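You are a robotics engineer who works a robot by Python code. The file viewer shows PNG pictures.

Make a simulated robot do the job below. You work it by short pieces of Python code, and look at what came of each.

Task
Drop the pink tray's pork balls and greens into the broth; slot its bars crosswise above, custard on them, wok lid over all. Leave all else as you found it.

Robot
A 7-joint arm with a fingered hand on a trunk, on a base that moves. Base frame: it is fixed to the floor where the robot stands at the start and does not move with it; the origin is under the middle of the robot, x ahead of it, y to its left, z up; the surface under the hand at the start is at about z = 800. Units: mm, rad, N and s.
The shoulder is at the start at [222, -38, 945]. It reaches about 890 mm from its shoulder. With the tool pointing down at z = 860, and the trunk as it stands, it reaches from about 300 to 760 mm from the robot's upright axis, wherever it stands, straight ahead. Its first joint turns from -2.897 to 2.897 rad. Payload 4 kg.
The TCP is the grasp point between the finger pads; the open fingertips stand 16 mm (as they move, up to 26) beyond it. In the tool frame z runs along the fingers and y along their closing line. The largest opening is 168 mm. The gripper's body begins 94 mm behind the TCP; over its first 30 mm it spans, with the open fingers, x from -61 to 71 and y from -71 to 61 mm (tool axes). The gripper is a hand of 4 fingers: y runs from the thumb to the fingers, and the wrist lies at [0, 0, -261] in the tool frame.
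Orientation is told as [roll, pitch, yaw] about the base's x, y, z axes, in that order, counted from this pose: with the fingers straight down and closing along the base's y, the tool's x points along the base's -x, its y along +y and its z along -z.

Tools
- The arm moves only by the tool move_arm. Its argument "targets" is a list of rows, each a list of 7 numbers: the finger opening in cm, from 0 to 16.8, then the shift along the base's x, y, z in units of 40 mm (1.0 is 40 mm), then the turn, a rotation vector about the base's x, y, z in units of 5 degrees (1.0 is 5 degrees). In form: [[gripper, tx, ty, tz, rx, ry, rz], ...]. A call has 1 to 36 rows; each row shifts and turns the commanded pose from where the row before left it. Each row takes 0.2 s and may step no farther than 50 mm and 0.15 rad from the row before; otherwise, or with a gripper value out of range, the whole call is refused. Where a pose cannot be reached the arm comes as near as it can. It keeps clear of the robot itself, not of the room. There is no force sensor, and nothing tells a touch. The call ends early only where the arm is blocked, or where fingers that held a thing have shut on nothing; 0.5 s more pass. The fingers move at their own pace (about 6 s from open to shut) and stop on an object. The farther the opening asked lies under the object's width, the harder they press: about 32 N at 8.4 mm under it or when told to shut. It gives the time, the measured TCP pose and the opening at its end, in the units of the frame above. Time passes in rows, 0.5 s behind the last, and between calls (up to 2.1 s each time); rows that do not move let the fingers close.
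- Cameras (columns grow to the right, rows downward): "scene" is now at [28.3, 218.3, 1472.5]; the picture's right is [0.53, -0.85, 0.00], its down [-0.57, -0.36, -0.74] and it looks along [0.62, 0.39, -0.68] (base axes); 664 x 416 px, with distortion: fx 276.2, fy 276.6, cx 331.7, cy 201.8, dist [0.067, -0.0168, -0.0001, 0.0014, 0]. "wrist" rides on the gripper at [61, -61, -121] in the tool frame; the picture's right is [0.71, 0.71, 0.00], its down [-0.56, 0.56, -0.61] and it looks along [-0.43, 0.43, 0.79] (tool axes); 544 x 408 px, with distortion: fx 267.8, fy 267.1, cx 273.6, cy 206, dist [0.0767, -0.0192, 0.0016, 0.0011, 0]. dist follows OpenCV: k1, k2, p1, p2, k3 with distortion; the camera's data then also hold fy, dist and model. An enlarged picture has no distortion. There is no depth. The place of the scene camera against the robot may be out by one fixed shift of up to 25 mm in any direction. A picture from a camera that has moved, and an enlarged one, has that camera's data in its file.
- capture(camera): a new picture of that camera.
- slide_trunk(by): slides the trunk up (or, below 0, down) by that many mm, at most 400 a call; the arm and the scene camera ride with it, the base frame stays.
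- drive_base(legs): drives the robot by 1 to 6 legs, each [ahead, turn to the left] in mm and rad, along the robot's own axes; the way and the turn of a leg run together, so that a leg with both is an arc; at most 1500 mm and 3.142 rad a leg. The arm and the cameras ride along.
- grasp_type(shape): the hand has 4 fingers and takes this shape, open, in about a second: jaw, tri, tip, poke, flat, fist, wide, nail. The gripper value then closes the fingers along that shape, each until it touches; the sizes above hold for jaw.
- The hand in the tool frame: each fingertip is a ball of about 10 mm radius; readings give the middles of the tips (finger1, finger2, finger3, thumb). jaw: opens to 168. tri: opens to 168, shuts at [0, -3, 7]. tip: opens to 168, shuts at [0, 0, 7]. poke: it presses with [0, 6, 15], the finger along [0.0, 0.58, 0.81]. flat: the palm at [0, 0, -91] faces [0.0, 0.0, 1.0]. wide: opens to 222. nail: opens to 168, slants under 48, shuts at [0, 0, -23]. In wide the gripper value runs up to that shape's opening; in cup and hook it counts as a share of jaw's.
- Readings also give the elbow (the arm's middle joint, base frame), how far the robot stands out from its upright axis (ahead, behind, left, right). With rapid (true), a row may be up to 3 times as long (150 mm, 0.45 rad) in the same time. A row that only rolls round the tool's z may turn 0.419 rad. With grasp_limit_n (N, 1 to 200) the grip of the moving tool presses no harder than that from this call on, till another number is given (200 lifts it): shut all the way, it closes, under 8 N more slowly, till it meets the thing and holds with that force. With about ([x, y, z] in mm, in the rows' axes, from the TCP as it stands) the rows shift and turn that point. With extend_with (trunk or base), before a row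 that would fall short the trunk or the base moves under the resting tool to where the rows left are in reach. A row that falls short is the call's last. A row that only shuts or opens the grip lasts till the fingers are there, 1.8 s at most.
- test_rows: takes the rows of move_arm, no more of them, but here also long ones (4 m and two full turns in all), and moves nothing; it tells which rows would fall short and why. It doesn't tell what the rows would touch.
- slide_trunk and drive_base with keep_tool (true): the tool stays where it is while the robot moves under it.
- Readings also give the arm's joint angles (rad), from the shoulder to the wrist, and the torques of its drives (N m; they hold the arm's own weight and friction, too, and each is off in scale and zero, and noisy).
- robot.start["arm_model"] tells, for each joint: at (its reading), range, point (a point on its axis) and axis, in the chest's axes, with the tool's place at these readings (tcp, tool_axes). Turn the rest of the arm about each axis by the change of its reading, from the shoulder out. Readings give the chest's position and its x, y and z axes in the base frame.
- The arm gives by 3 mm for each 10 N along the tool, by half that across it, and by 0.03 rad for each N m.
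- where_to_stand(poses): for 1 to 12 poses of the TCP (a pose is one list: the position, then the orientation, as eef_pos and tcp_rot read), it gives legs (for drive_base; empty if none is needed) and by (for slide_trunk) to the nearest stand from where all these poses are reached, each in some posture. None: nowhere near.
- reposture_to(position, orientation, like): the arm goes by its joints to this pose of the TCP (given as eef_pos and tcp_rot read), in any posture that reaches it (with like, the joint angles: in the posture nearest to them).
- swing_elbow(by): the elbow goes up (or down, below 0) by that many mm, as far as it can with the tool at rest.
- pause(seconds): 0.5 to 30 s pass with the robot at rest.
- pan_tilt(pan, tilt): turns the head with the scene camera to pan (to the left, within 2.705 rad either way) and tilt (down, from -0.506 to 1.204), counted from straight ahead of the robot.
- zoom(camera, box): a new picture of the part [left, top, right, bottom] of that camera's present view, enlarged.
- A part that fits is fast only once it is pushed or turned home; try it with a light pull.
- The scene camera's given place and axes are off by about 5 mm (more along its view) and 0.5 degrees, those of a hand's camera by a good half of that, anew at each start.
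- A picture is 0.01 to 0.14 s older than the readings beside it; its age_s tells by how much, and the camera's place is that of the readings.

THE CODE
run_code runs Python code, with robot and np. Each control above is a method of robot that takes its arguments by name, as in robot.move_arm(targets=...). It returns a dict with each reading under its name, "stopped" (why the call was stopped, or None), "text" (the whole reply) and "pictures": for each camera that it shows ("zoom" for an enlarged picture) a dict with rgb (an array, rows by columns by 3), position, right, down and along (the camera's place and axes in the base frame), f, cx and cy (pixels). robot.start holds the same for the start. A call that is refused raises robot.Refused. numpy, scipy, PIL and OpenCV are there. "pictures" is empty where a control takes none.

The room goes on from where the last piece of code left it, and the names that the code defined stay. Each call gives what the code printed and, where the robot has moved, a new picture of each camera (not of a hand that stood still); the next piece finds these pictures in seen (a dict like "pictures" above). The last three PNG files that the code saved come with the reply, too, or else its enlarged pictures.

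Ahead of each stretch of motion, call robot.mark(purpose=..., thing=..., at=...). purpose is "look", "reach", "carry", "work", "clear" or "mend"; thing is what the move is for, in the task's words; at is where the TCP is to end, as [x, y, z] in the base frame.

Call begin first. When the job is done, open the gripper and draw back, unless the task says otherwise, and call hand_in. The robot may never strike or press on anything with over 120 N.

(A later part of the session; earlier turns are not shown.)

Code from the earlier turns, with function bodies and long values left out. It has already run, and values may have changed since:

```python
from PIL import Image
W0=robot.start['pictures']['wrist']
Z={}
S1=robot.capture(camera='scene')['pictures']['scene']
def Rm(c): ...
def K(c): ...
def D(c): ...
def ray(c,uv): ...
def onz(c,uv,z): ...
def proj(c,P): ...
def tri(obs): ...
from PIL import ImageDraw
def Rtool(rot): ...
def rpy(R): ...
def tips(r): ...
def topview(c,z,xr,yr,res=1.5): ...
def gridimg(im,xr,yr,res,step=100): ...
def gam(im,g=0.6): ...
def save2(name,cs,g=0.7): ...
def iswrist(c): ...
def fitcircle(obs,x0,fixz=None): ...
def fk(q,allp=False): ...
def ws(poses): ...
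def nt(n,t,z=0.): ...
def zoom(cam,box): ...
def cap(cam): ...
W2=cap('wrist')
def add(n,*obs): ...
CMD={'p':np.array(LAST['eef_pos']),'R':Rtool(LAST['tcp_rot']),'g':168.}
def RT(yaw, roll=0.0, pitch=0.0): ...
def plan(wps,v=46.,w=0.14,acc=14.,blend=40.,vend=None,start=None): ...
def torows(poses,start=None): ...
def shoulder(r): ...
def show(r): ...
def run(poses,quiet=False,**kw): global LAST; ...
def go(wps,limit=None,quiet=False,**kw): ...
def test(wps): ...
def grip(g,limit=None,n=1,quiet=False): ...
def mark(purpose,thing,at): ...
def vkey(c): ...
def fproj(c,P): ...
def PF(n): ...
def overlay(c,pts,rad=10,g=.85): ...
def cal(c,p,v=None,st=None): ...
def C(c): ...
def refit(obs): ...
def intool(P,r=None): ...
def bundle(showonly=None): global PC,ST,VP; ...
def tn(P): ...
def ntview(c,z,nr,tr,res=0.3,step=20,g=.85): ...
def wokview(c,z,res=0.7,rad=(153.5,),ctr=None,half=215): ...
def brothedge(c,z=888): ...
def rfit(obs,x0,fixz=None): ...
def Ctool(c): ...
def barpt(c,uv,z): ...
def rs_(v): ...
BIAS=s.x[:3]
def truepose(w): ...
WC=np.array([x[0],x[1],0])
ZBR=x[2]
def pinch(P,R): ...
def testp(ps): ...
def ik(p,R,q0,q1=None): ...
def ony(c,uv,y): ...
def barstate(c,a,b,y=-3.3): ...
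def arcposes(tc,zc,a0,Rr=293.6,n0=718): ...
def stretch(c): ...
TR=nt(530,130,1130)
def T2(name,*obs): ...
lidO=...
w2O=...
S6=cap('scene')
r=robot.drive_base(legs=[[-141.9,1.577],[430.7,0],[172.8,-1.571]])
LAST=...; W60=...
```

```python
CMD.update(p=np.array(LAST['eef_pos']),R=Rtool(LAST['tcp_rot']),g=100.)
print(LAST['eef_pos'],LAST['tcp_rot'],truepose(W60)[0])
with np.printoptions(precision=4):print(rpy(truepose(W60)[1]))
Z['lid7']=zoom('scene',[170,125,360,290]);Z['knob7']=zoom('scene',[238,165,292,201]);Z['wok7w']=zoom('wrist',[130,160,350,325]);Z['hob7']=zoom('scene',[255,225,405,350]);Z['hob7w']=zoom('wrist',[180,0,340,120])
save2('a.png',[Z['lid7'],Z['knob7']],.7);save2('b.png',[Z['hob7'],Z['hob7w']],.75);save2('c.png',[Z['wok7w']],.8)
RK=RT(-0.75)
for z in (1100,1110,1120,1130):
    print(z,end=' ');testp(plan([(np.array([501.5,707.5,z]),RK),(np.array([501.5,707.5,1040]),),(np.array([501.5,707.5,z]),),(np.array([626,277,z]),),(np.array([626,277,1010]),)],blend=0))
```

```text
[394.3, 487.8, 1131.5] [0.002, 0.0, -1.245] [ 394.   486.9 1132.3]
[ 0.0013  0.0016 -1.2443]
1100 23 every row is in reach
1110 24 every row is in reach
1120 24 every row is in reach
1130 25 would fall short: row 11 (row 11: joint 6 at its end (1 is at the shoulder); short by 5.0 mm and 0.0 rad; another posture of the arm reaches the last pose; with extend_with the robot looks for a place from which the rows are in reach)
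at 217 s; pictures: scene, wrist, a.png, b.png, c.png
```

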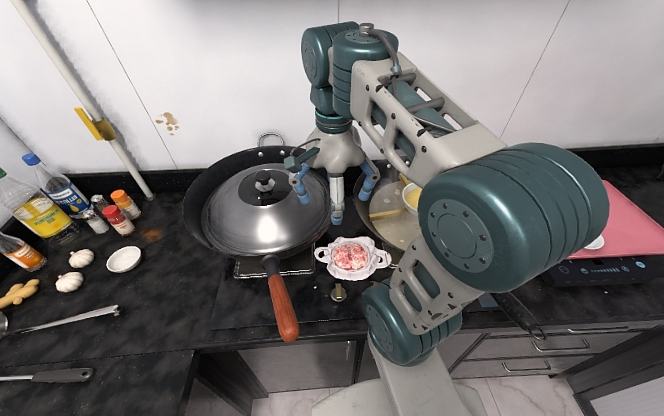

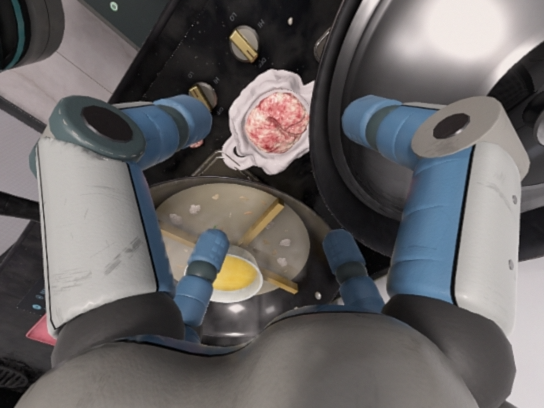

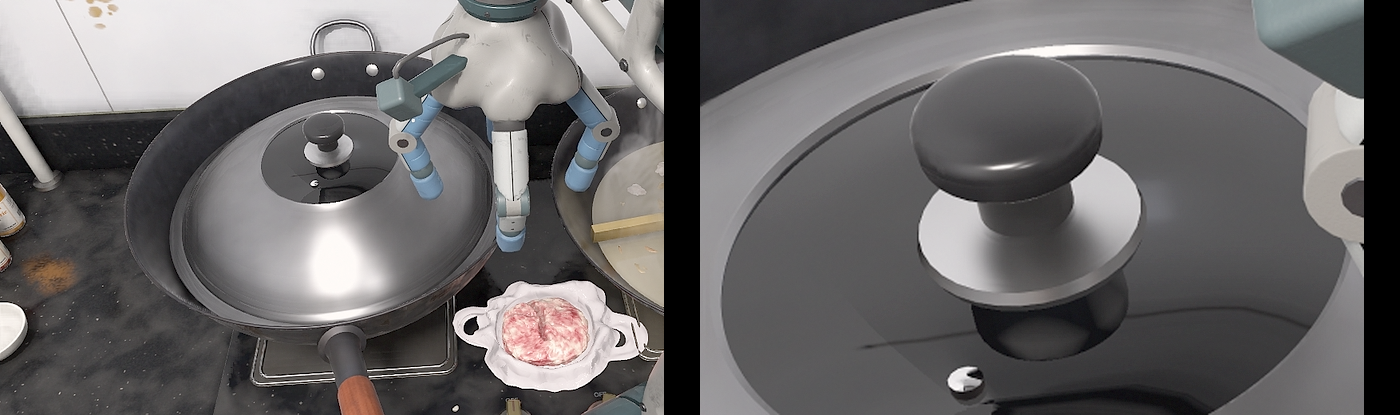

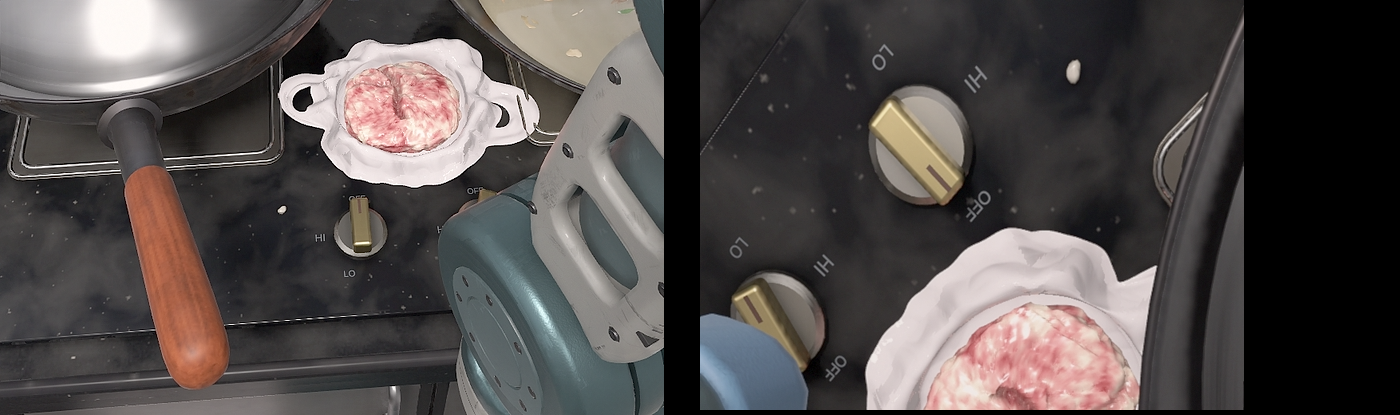

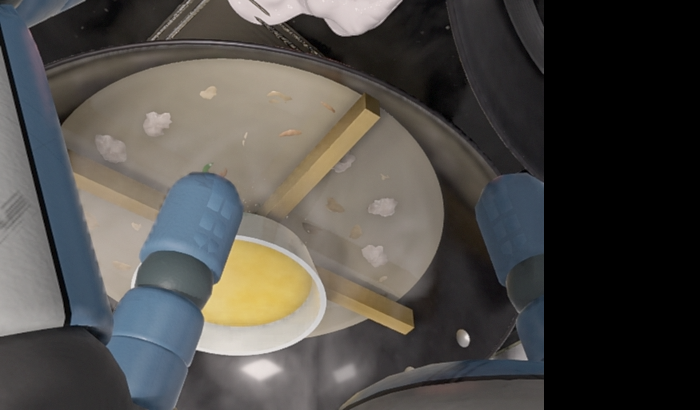

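```python
for n,a,b in [('speck',(282,210),(373,71)),('lo1',(349.5,274),(183,57)),('hi1',(320,238),(275,80))]:
    P,e=tri([(C(Z['hob7']),a),(C(Z['hob7w']),b)]);P0=PF(n);print(n,P-P0,e,onz(C(Z['hob7']),a,P0[2])-P0,onz(C(Z['hob7w']),b,P0[2])-P0)
for n,b in [('rivL',(463,338)),('bd',(374,255)),('be',(383,207)),('bb',(157,123)),('ba',(111,148))]:
    P0=PF(n);print(n,onz(C(Z['wok7w']),b,P0[2])-P0)
P0=PF('rivL');print('riv scene',onz(C(Z['lid7']),(641,103),P0[2])-P0)
KB=T2('knob',(Z['lid0'],(326.5,97)),(Z['lid5'],(326.5,138)),(Z['knob7'],(306,128)),(Z['lid6'],(359,116)))
T2('washer',(Z['lid0'],(330,118)),(Z['lid5'],(340.5,164.5)),(Z['knob7'],(331,228)),(Z['lid6'],(338.5,147.5)))
T2('vent',(Z['lid0'],(309,139)),(Z['lid5'],(302,199)),(Z['knob7'],(266,381)),(Z['lid6'],(280,152)))
c=C(Z['knob7']);sc=((KB-c['position'])@c['along'])/c['f'];print('scale',sc,'cap',193*sc,'neck',95*sc,'washer',226*sc,onz(c,(306,128),KB[2]))
RH=T2('red end',(Z['lid0'],(242,381)),(Z['red5'],(186,321)),(Z['hob7'],(196,358)))
lidO+=[(Z['lid7'],[(169,228),(180,185),(215,140),(265,108),(330,95),(180,275),(215,312)]),(Z['lid6'],[(99,170),(125,128),(170,107),(505,262),(490,315),(485,212)])]
w2O+=[(Z['lid7'],[(124,210),(140,155),(190,100),(260,65),(350,50),(140,268),(200,320),(290,330),(400,315),(460,275)]),(Z['lid6'],[(86,135),(105,85),(170,45),(260,32),(400,57),(500,103),(575,185),(588,245),(550,305),(440,342),(300,328),(180,275)])]
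print('lid rim',fitcircle(refit(lidO),[530,730,920,190]));print('wok2 rim',fitcircle(refit(w2O),[530,730,970,225]))
# profile overlay
def ringov(c,ctr,rings,g=.7):
    I=Image.fromarray(gam(c['rgb'],g));d=ImageDraw.Draw(I);t=np.linspace(0,2*np.pi,80)
    for r_,z in rings:
        uv=proj(C(c),np.c_[ctr[0]+r_*np.cos(t),ctr[1]+r_*np.sin(t),np.full(80,z)]);d.line([tuple(x) for x in uv],fill=(255,0,0))
    return dict(c,rgb=np.array(I))
k7=onz(c,(306,128),KB[2])
save2('a.png',[ringov(Z['knob7'],k7,[(20,KB[2]-3),(24.5,1022),(10.3,1022)])],1)
```

```text
speck [-2.4  3.1  1.7] [0.1 0.1] [-1.5  3.4  0. ] [-2.3  3.3  0. ]
lo1 [-2.1  5.4 -1.9] [0.4 0.4] [-2.7  4.8  0. ] [-2.3  6.1  0. ]
hi1 [-2.7  2.8  1.6] [0. 0.] [-2.   3.1  0. ] [-2.6  2.7  0. ]
rivL [-1.1  2.2  0. ]
bd [-1.8  1.3  0. ]
be [-0.9  3.1  0. ]
bb [-2.4  1.8  0. ]
ba [-2.6  2.4  0. ]
riv scene [-0.6  3.6  0. ]
knob [ 504.4  711.4 1047.5] [ 695.6 -525.7 1047.5] [2.1 0.1 1.7 1.4]
washer [ 503.5  710.6 1016.8] [ 694.4 -525.1 1016.8] [2.4 0.6 1.4 2.3]
vent [ 452.9  703.8 1015.3] [ 644.1 -534.  1015.3] [2.7 0.5 1.4 1.6]
scale 0.230852556478251 cap 44.55454340030244 neck 21.930992865433847 washer 52.172677764084725 [ 502.4  711.7 1047.5]
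red end [ 154.8  503.9 1033.3] [ 299.7 -433.5 1033.3] [2.2 0.9 2.2]
lid rim (array([510.7, 719.4, 940. , 191. ]), np.float64(3.95340657351793))
wok2 rim (array([504.7, 712.4, 996.6, 218.4]), np.float64(3.6022411977244357))
at 217 s; pictures: a.png
```

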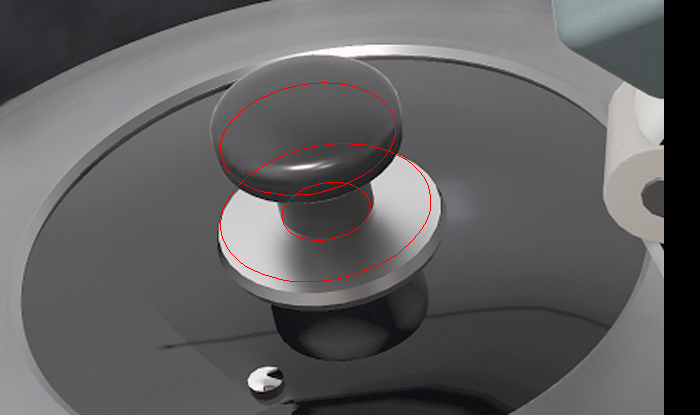

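```python
WC2=WC+[-1.5,2.5,0]
RK=RT(-1.2)
GK=np.array([502.2,712.5,1040.5])
wp=[(GK+[-5,-10,72],RK,72),(GK+[0,0,42],)]
kw=dict(v=40,acc=12,vend=7,blend=25)
if testp(plan(wp+[(GK,),(GK+[0,0,72],)],**kw)):
    mark('reach','wok lid',GK)
    go(wp,**kw)
    W61=cap('wrist');R61=LAST;Z['k61w']=zoom('wrist',[190,80,370,230]);Z['k61s']=zoom('scene',[200,100,380,350])
    print('shoulder to red handle',np.linalg.norm((shoulder(LAST)[2]-RH)[:2]))
```

```text
14 every row is in reach
t 219.3 stopped None pos [500.9, 713.8, 1081.6] rot [-0.002, -0.003, -1.196] open 71.5 err [-1.3  1.3 -0.9]
 q [-0.384, -0.113, 0.709, 0.719, -0.014, 1.717, 0.494] tq [-0.22, 0.07, -15.46, -6.07, 0.13, -0.04, -0.04] 
 tips [[44.9, 0.0, 6.5], [-0.1, 45.3, 6.9], [-44.8, 0.0, 5.5], [0.6, -45.2, 6.9]] 
 shoulder [ 189.7  353.7 1090.5] elbow [317.3, 501.7, 1268.0] base [13.5, 222.6, 0.352]
 extra ["joints allow a turn about the tool's z of: [2.618, -3.491]"]
shoulder to red handle 154.19001663332793
at 219 s; pictures: scene, wrist, 413_zoom.png, 414_zoom.png
```

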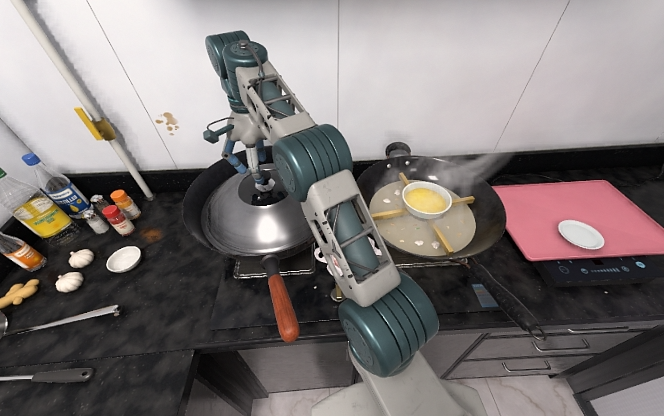

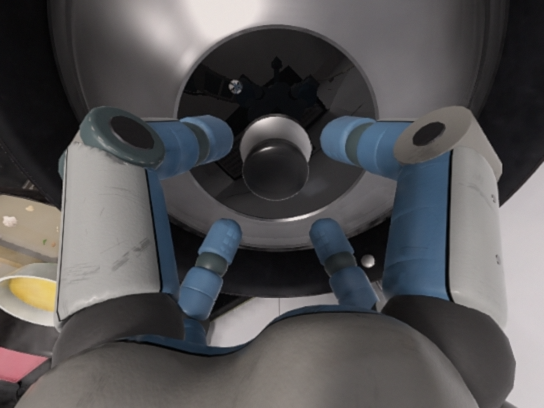

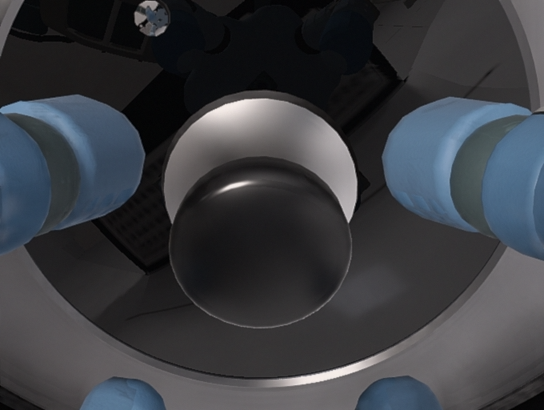

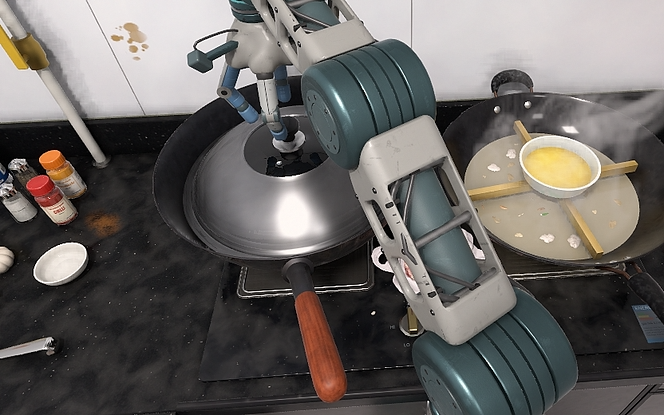

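```python
KB=T2('knob',(Z['k61w'],(260,240)),(Z['knob7'],(306,127)))
WS=T2('washer',(Z['k61w'],(260.5,185)),(Z['knob7'],(330,220)))
T2('vent',(Z['k61w'],(153,17)),(Z['knob7'],(266,381)))
gl=[(W61,[(173,112),(190,65),(230,33),(277,24),(325,34),(365,70),(379,115),(225,213),(278,223),(325,210)]),(Z['lid7'],[(259,165),(275,130),(330,108),(330,204),(280,194),(380,186)])]
print('glass',fitcircle(refit(gl),[502,711,1015,75]))
l2=[(W61,[(50,10),(52,50),(65,95),(506,5),(505,60),(490,110),(200,238),(270,252),(350,243)]),(Z['lid7'],[(169,228),(180,185),(180,275),(215,312)])]
print('lid rim',fitcircle(refit([(W61,l2[0][1][:6]),l2[1]]),[502,711,945,188]))
print(truepose(W61)[0],np.array(LAST['eef_pos'])+BIAS)
Z['wok8']=zoom('scene',[345,135,535,285])
pts=brothedge(Z['wok8']);print(len(pts),rfit([(C(Z['wok8']),pts)],[627,276,888,153],ZBR))
save2('a.png',[ringov(W61,KB,[(186,947),(217,996)],.5),ringov(Z['lid7'],KB,[(186,947),(217,996)],.6)],1);save2('b.png',[ringov(Z['wok8'],WC2,[(206.5,951),(186,923)],.8)],1)
```

```text
knob [ 499.5  710.1 1050.2] [ 690.4 -525.8 1050.2] [0.3 0.3]
washer [ 499.5  710.1 1021.4] [ 690.4 -525.9 1021.4] [0.7 0.7]
vent [ 450.4  703.5 1017.5] [ 641.7 -534.4 1017.5] [0.2 0.2]
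glass (array([ 501.3,  708.7, 1014.9,   77. ]), np.float64(1.2696519048416945))
lid rim (array([505.9, 709.5, 946.5, 191.5]), np.float64(1.9334241679589983))
[ 501.2  711.2 1082.2] [ 500.9  711.9 1082.3]
78 (array([626.3, 277.5, 888.9, 154.5]), np.float64(0.1793500327552806))
at 219 s; pictures: a.png, b.png
```

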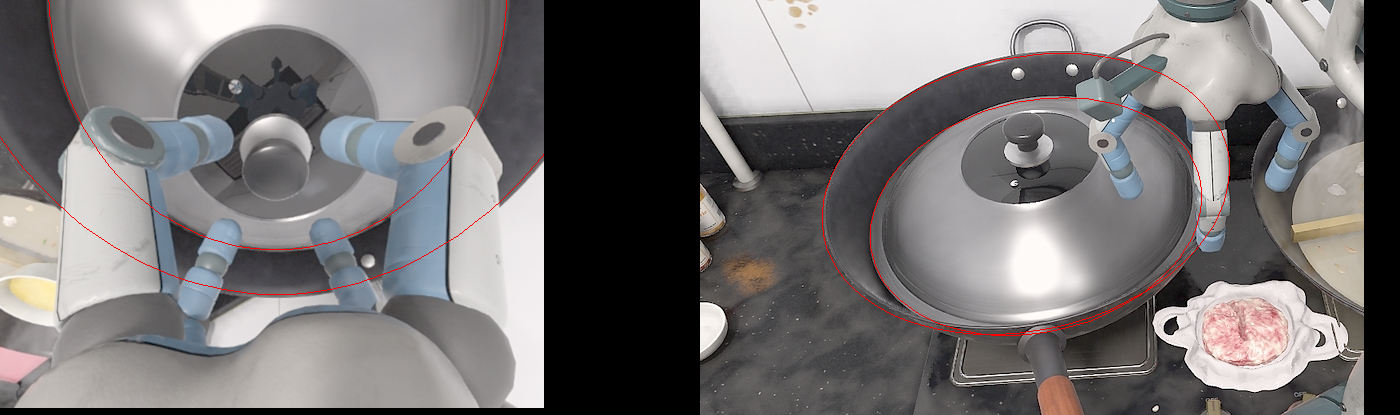

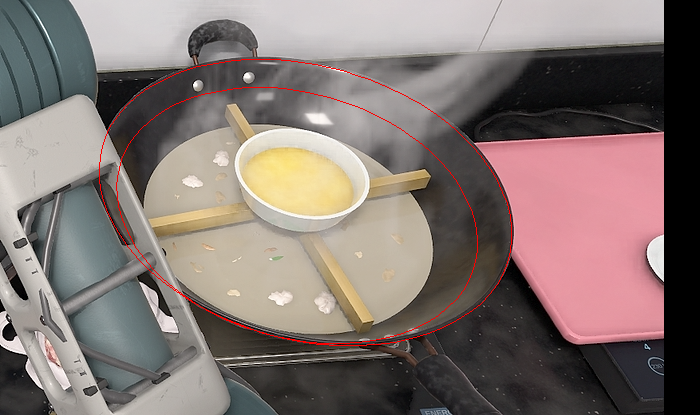

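```python
WC2=np.array([625.2,277.4,0])
GK=CMD['p']+[-1.4,-1.4,-40.3]
mark('reach','wok lid',GK)
go([(GK,None,60)],v=16,acc=8,vend=5)
r=grip(10,limit=32,n=3)
W62=cap('wrist');R62=LAST;Z['k62w']=zoom('wrist',[190,110,370,270]);Z['k62s']=zoom('scene',[228,150,302,205])
save2('a.png',[Z['k62w'],Z['k62s']],.7)
```

```text
t 220.7 stopped None pos [500.1, 711.4, 1042.1] rot [-0.002, -0.001, -1.196] open 59.0 err [-0.7  0.3 -0.1]
 q [-0.419, -0.073, 0.641, 0.976, 0.033, 1.527, 0.442] tq [-0.15, -0.02, -14.63, -6.46, 0.1, 0.03, -0.01] 
 tips [[38.9, 0.5, 6.3], [-0.1, 39.4, 7.2], [-39.6, 0.5, 6.6], [0.1, -38.3, 7.9]] 
 shoulder [ 185.5  358.  1090.4] elbow [310.6, 498.5, 1279.6] base [13.5, 222.6, 0.352]
 extra ["joints allow a turn about the tool's z of: [3.142, -4.014]"]
t 222.2 stopped None pos [499.2, 710.8, 1040.2] rot [0.006, 0.002, -1.195] open 25.3 err [-1.6 -0.3 -2. ]
 q [-0.417, -0.073, 0.632, 0.991, 0.023, 1.513, 0.447] tq [0.74, 0.69, -15.76, -6.98, 0.15, -0.1, 0.15] 
 tips [[21.1, -0.1, 5.7], [0.0, 21.0, 6.4], [-19.5, 0.4, 5.2], [0.4, -19.6, 4.8]] 
 shoulder [ 185.7  357.7 1090.4] elbow [308.8, 496.2, 1283.2] base [13.5, 222.6, 0.354]
 extra ["joints allow a turn about the tool's z of: [3.142, -4.014]"]
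at 222 s; pictures: scene, wrist, a.png
```

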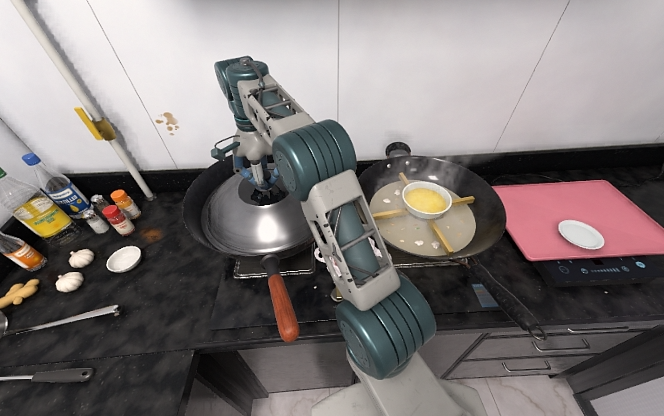

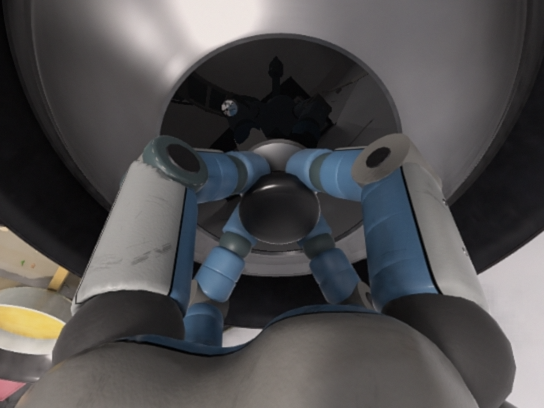

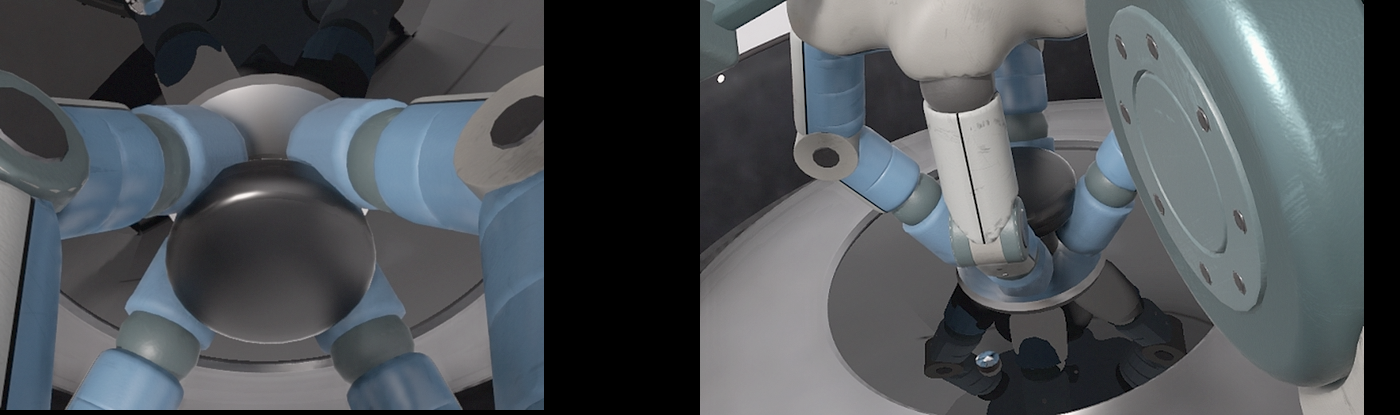

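```python
PL=WC2+[0.8,1.6,1022]
mark('carry','wok lid',PL)
go([(GK+[0,0,45],),(GK+[1,-6,75],)],v=16,acc=4,vend=8,blend=12)
W63=cap('wrist');R63=LAST;Z['k63s']=zoom('scene',[160,100,380,290])
p,R=truepose(W63);print(p)
save2('a.png',[ringov(W63,p,[(188,p[2]-95.5)],.55),ringov(Z['k63s'],p,[(188,p[2]-95.5)],.65)],1)
```

```text
t 224.8 stopped None pos [502.3, 705.6, 1117.8] rot [-0.002, -0.004, -1.196] open 25.8 err [0.5 0.5 0.6]
 q [-0.445, -0.021, 0.794, 0.435, -0.005, 1.915, 0.454] tq [0.04, 0.01, -18.01, -7.31, 0.04, 0.04, 0.02] 
 tips [[21.1, -0.1, 5.7], [0.0, 21.0, 6.4], [-19.7, 0.2, 5.4], [0.4, -19.6, 4.8]] 
 shoulder [ 182.7  361.1 1090.4] elbow [327.1, 515.4, 1248.3] base [13.5, 222.6, 0.352]
 extra ["joints allow a turn about the tool's z of: [2.618, -3.491]"]
[ 502.4  704.7 1118.6]
at 225 s; pictures: scene, wrist, a.png
```

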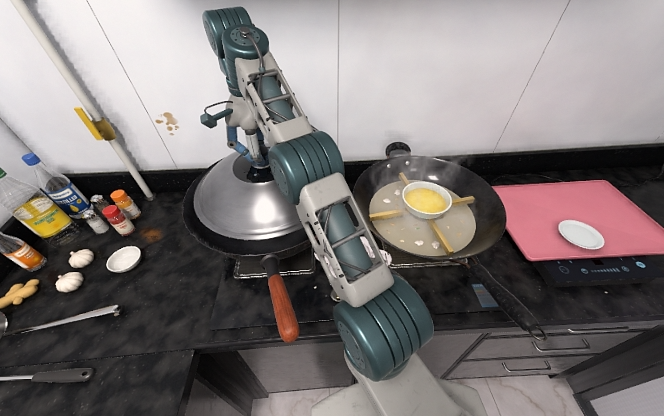

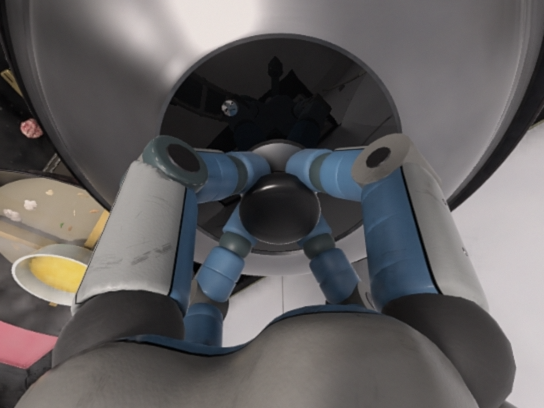

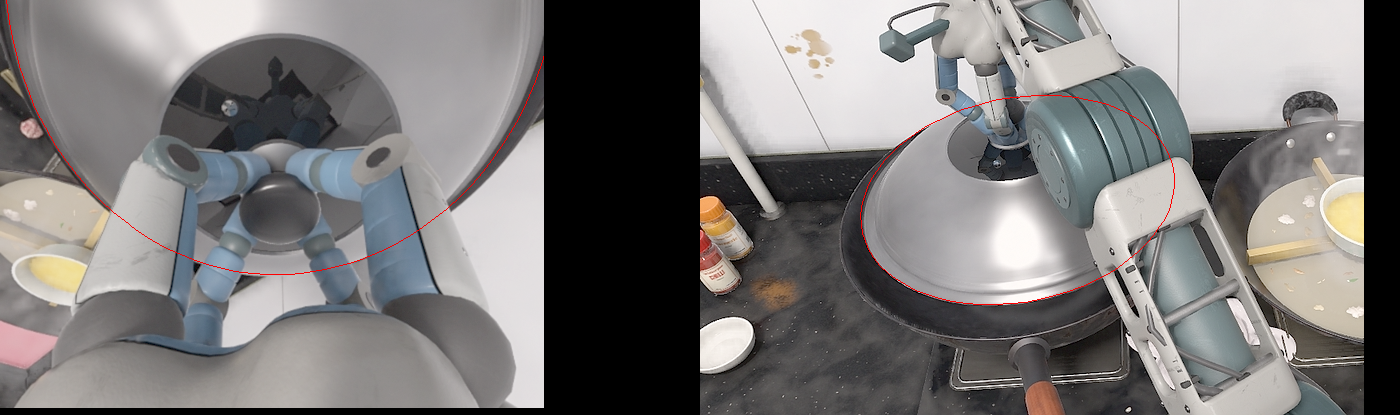

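```python
wp=[(np.array([PL[0],PL[1],1115.]),),(PL+[0,0,26],)]
kw=dict(v=30,acc=7,vend=5,blend=30)
if testp(plan(wp+[(PL+[0,0,-8],)],**kw)):
    go(wp,**kw)
    W64=cap('wrist');R64=LAST;Z['k64s']=zoom('scene',[335,110,545,285])
    p,R=truepose(W64);print(p,np.array(LAST['eef_pos'])+BIAS,WC2)
    save2('a.png',[ringov(W64,WC2,[(206.5,951)],.55),ringov(Z['k64s'],p,[(188,p[2]-95.5)],.65)],1)
```

```text
23 every row is in reach
t 230.3 stopped None pos [626.3, 278.3, 1048.7] rot [-0.002, -0.004, -1.198] open 25.8 err [ 0.3 -0.7  0.7]
 q [0.136, 0.215, 0.286, 1.487, 0.016, 1.368, -0.384] tq [-0.09, 0.21, -13.6, -8.24, 0.04, 0.04, 0.02] 
 tips [[21.1, -0.1, 5.7], [0.0, 21.0, 6.4], [-19.7, 0.2, 5.4], [0.4, -19.6, 4.8]] 
 shoulder [ 230.5  278.  1090.1] elbow [337.1, 280.7, 1330.6] base [13.5, 222.6, 0.352]
 extra ["joints allow a turn about the tool's z of: [3.491, -2.793]"]
[ 626.   277.3 1049.7] [ 626.3  276.4 1049.4] [625.2 277.4   0. ]
at 230 s; pictures: scene, wrist, a.png
```

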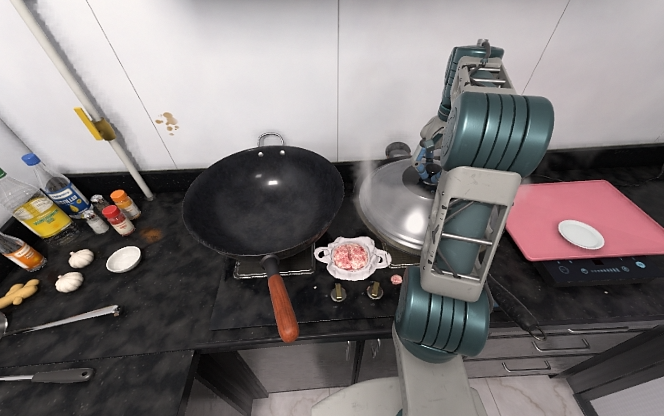

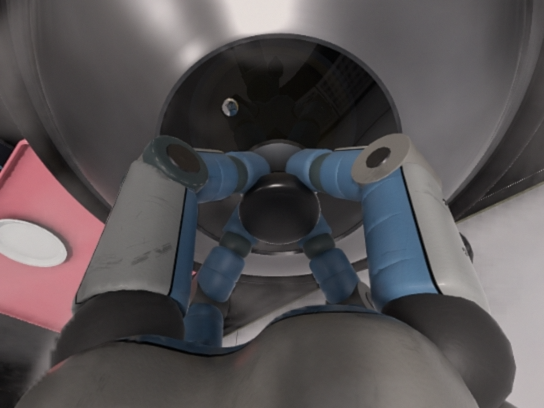

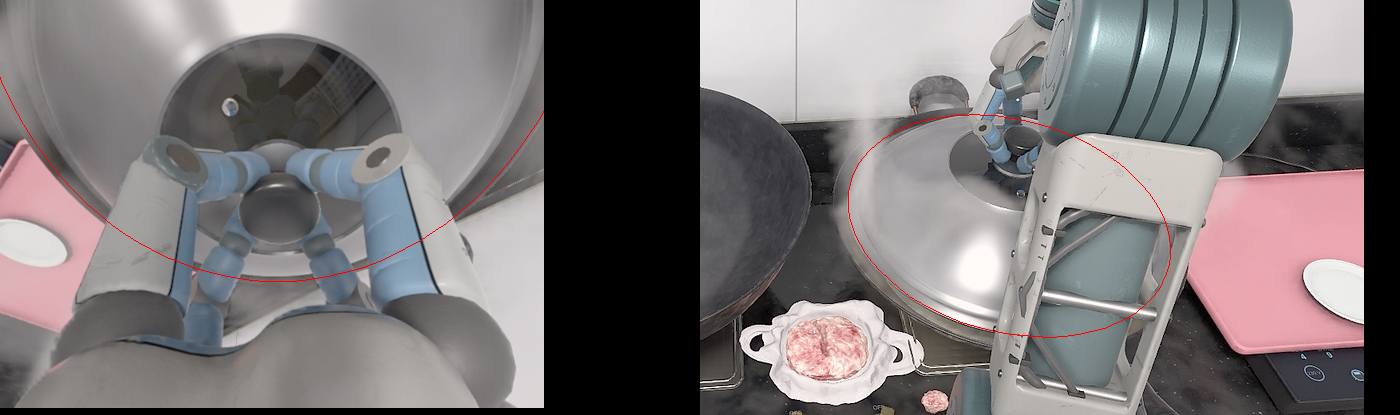

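```python
PL=PL+[-0.6,0.4,-1]
mark('carry','wok lid',PL)
r=go([(PL,)],v=8,acc=5,vend=2)
for i in range(4):
    if r['joint torques'][3]>-6.9 or r['eef_pos'][2]-CMD['p'][2]>3: break
    r=run([(CMD['p']+[0,0,-1.6],RK,10),(CMD['p']+[0,0,-3],RK,10)])
W65=cap('wrist');R65=LAST;Z['k65s']=zoom('scene',[335,110,545,285])
save2('a.png',[W65,Z['k65s']],.65)
```

```text
t 232.0 stopped None pos [625.6, 277.1, 1027.8] rot [0.008, 0.002, -1.197] open 26.3 err [ 0.2 -2.3  6.8]
 q [0.134, 0.229, 0.291, 1.55, -0.012, 1.293, -0.367] tq [-1.29, -0.61, -7.62, -3.64, -0.34, -0.08, 0.07] 
 tips [[21.2, 0.2, 5.8], [-0.2, 21.3, 5.3], [-19.7, 0.2, 5.4], [0.4, -19.6, 4.8]] 
 shoulder [ 228.7  277.5 1090.9] elbow [339.7, 280.0, 1331.9] base [13.5, 222.6, 0.352]
 extra ["joints allow a turn about the tool's z of: [3.491, -2.793]"]
at 232 s; pictures: scene, wrist, a.png
```

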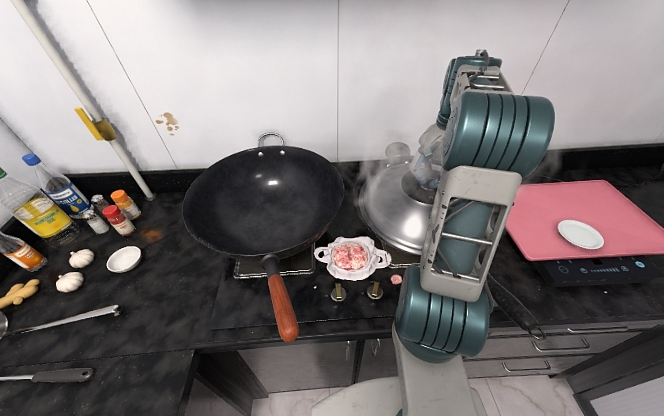

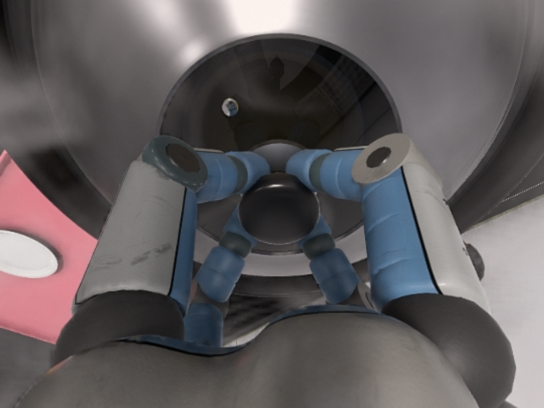

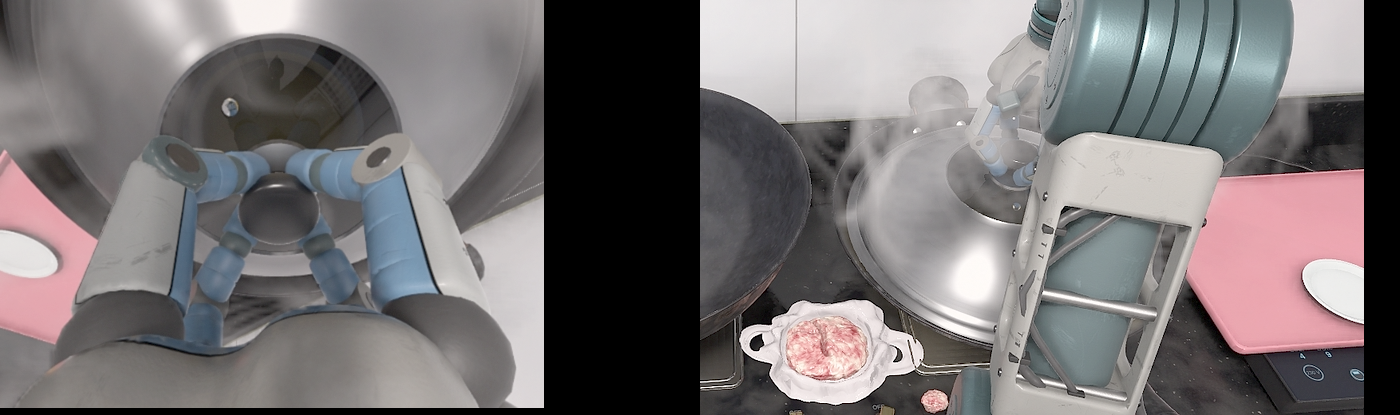

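```python
END=nt(580,-340,1150)
p6=CMD['p']+[0,0,5.5]
wp=[(p6+[0,0,75],None,168),(END,)]
kw=dict(v=30,acc=9,blend=35)
if testp(plan(wp,**kw)):
    mark('clear','wok lid',END)
    run([(p6,RK,10),(p6,RK,66)])
    W66=cap('wrist')
    go(wp,**kw)
    W67=cap('wrist');Z['f67w']=zoom('wrist',[130,160,370,335]);Z['f67s']=zoom('scene',[160,110,560,360])
    save2('a.png',[W66,Z['f67w']],.65);save2('b.png',[Z['f67s']],.75)
```

```text
16 every row is in reach
t 233.5 stopped None pos [625.7, 279.3, 1028.7] rot [-0.002, -0.003, -1.195] open 65.7 err [ 0.3 -0.1  2.2]
 q [0.133, 0.222, 0.295, 1.548, 0.012, 1.299, -0.382] tq [-0.05, 0.28, -11.31, -6.62, 0.1, 0.07, 0.02] 
 tips [[43.2, 0.1, 7.4], [-1.3, 42.7, 7.4], [-43.6, -0.5, 7.0], [-0.3, -42.4, 6.6]] 
 shoulder [ 228.   278.3 1090.9] elbow [337.6, 279.0, 1330.3] base [13.5, 222.6, 0.354]
 extra ["joints allow a turn about the tool's z of: [3.491, -2.793]"]
t 237.3 stopped None pos [447.0, 500.7, 1152.1] rot [-0.002, -0.003, -1.195] open 167.8 err [-3.1  1.5  2.1]
 q [-0.302, 0.105, -0.089, 1.587, -0.031, 1.648, 0.211] tq [-0.03, 0.27, -6.77, -6.19, 0.1, 0.05, 0.02] 
 tips [[92.2, -0.6, 6.4], [-0.3, 94.3, 7.4], [-93.5, -0.3, 7.1], [-0.4, -94.4, 6.3]] 
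 shoulder [ 197.3  343.1 1091. ] elbow [209.0, 350.6, 1351.8] base [13.5, 222.6, 0.352]
 extra ["joints allow a turn about the tool's z of: [2.967, -3.491]"]
at 237 s; pictures: scene, wrist, a.png, b.png
```

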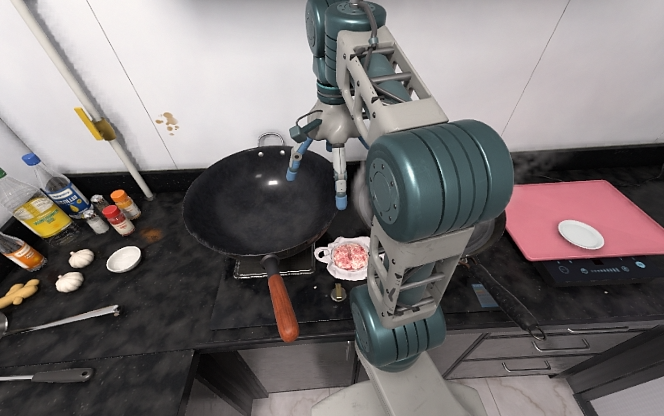

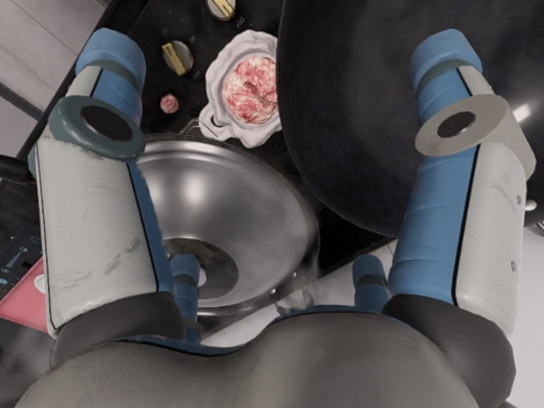

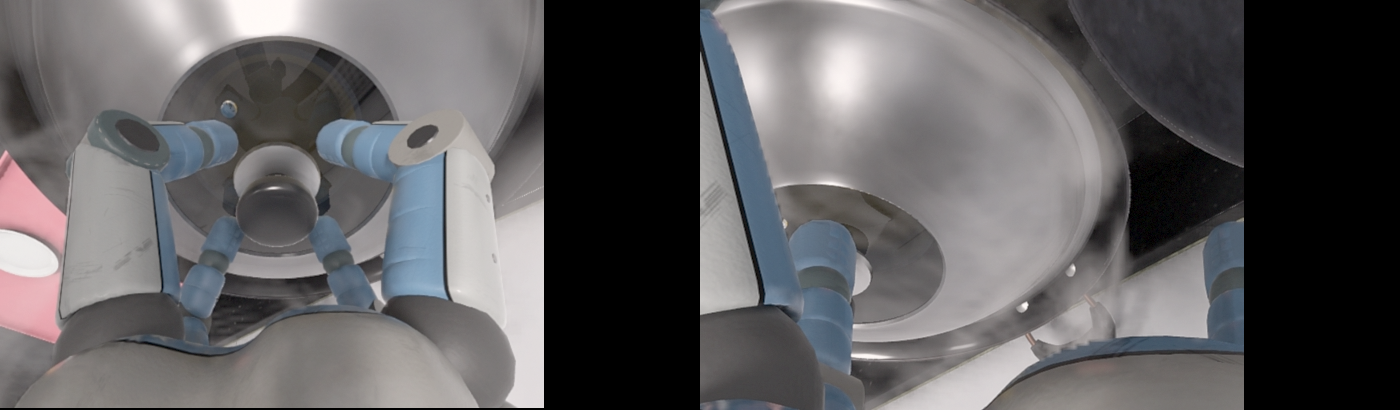

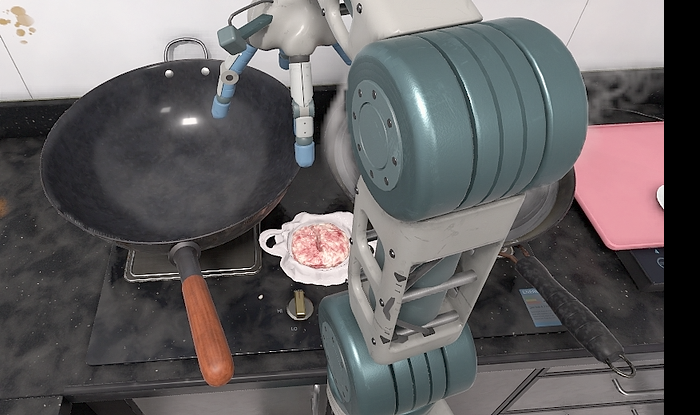

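```python
z=zoom('wrist',[120,115,350,335]);z2=zoom('scene',[455,160,664,350])
save2('a.png',[ringov(z,WC2,[(188,932.5),(206.5,951),(77,1001)],.6),ringov(z2,WC2,[(188,932.5),(206.5,951)],.7)],1)
print('saucer now',onz(C(cap('scene')),(581,234),866),'was [669 -169]')
print('red handle',onz(C(Z['f67s']),(217,370),RH[2]),onz(C(Z['hob7']),(196,358),RH[2]))
```

```text
saucer now [ 677.  -162.6  866. ] was [669 -169]
red handle [ 153.1  505.2 1033.3] [ 152.6  504.2 1033.3]
at 237 s; pictures: a.png
```

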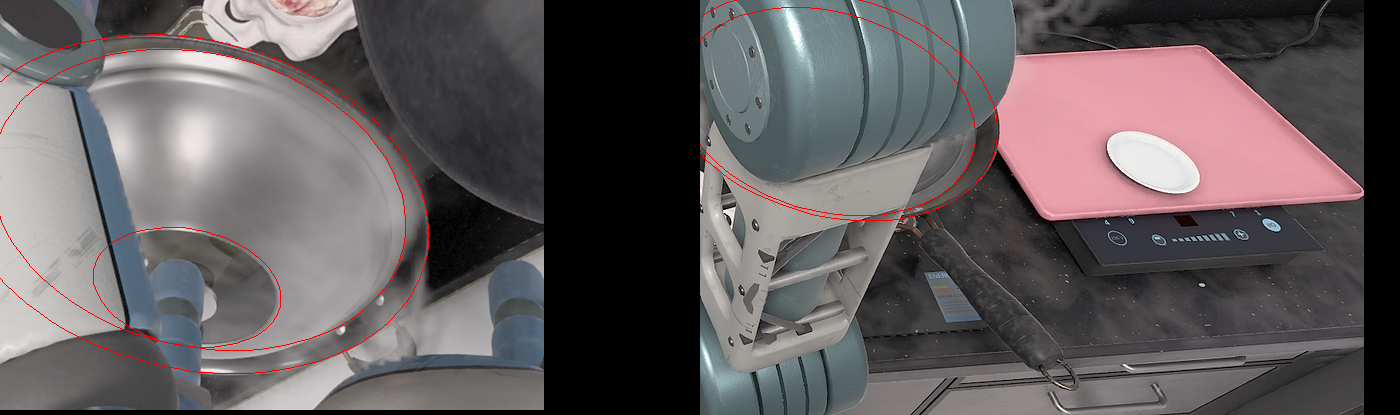

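Request:
hand_in()

```text
Handed in.
```

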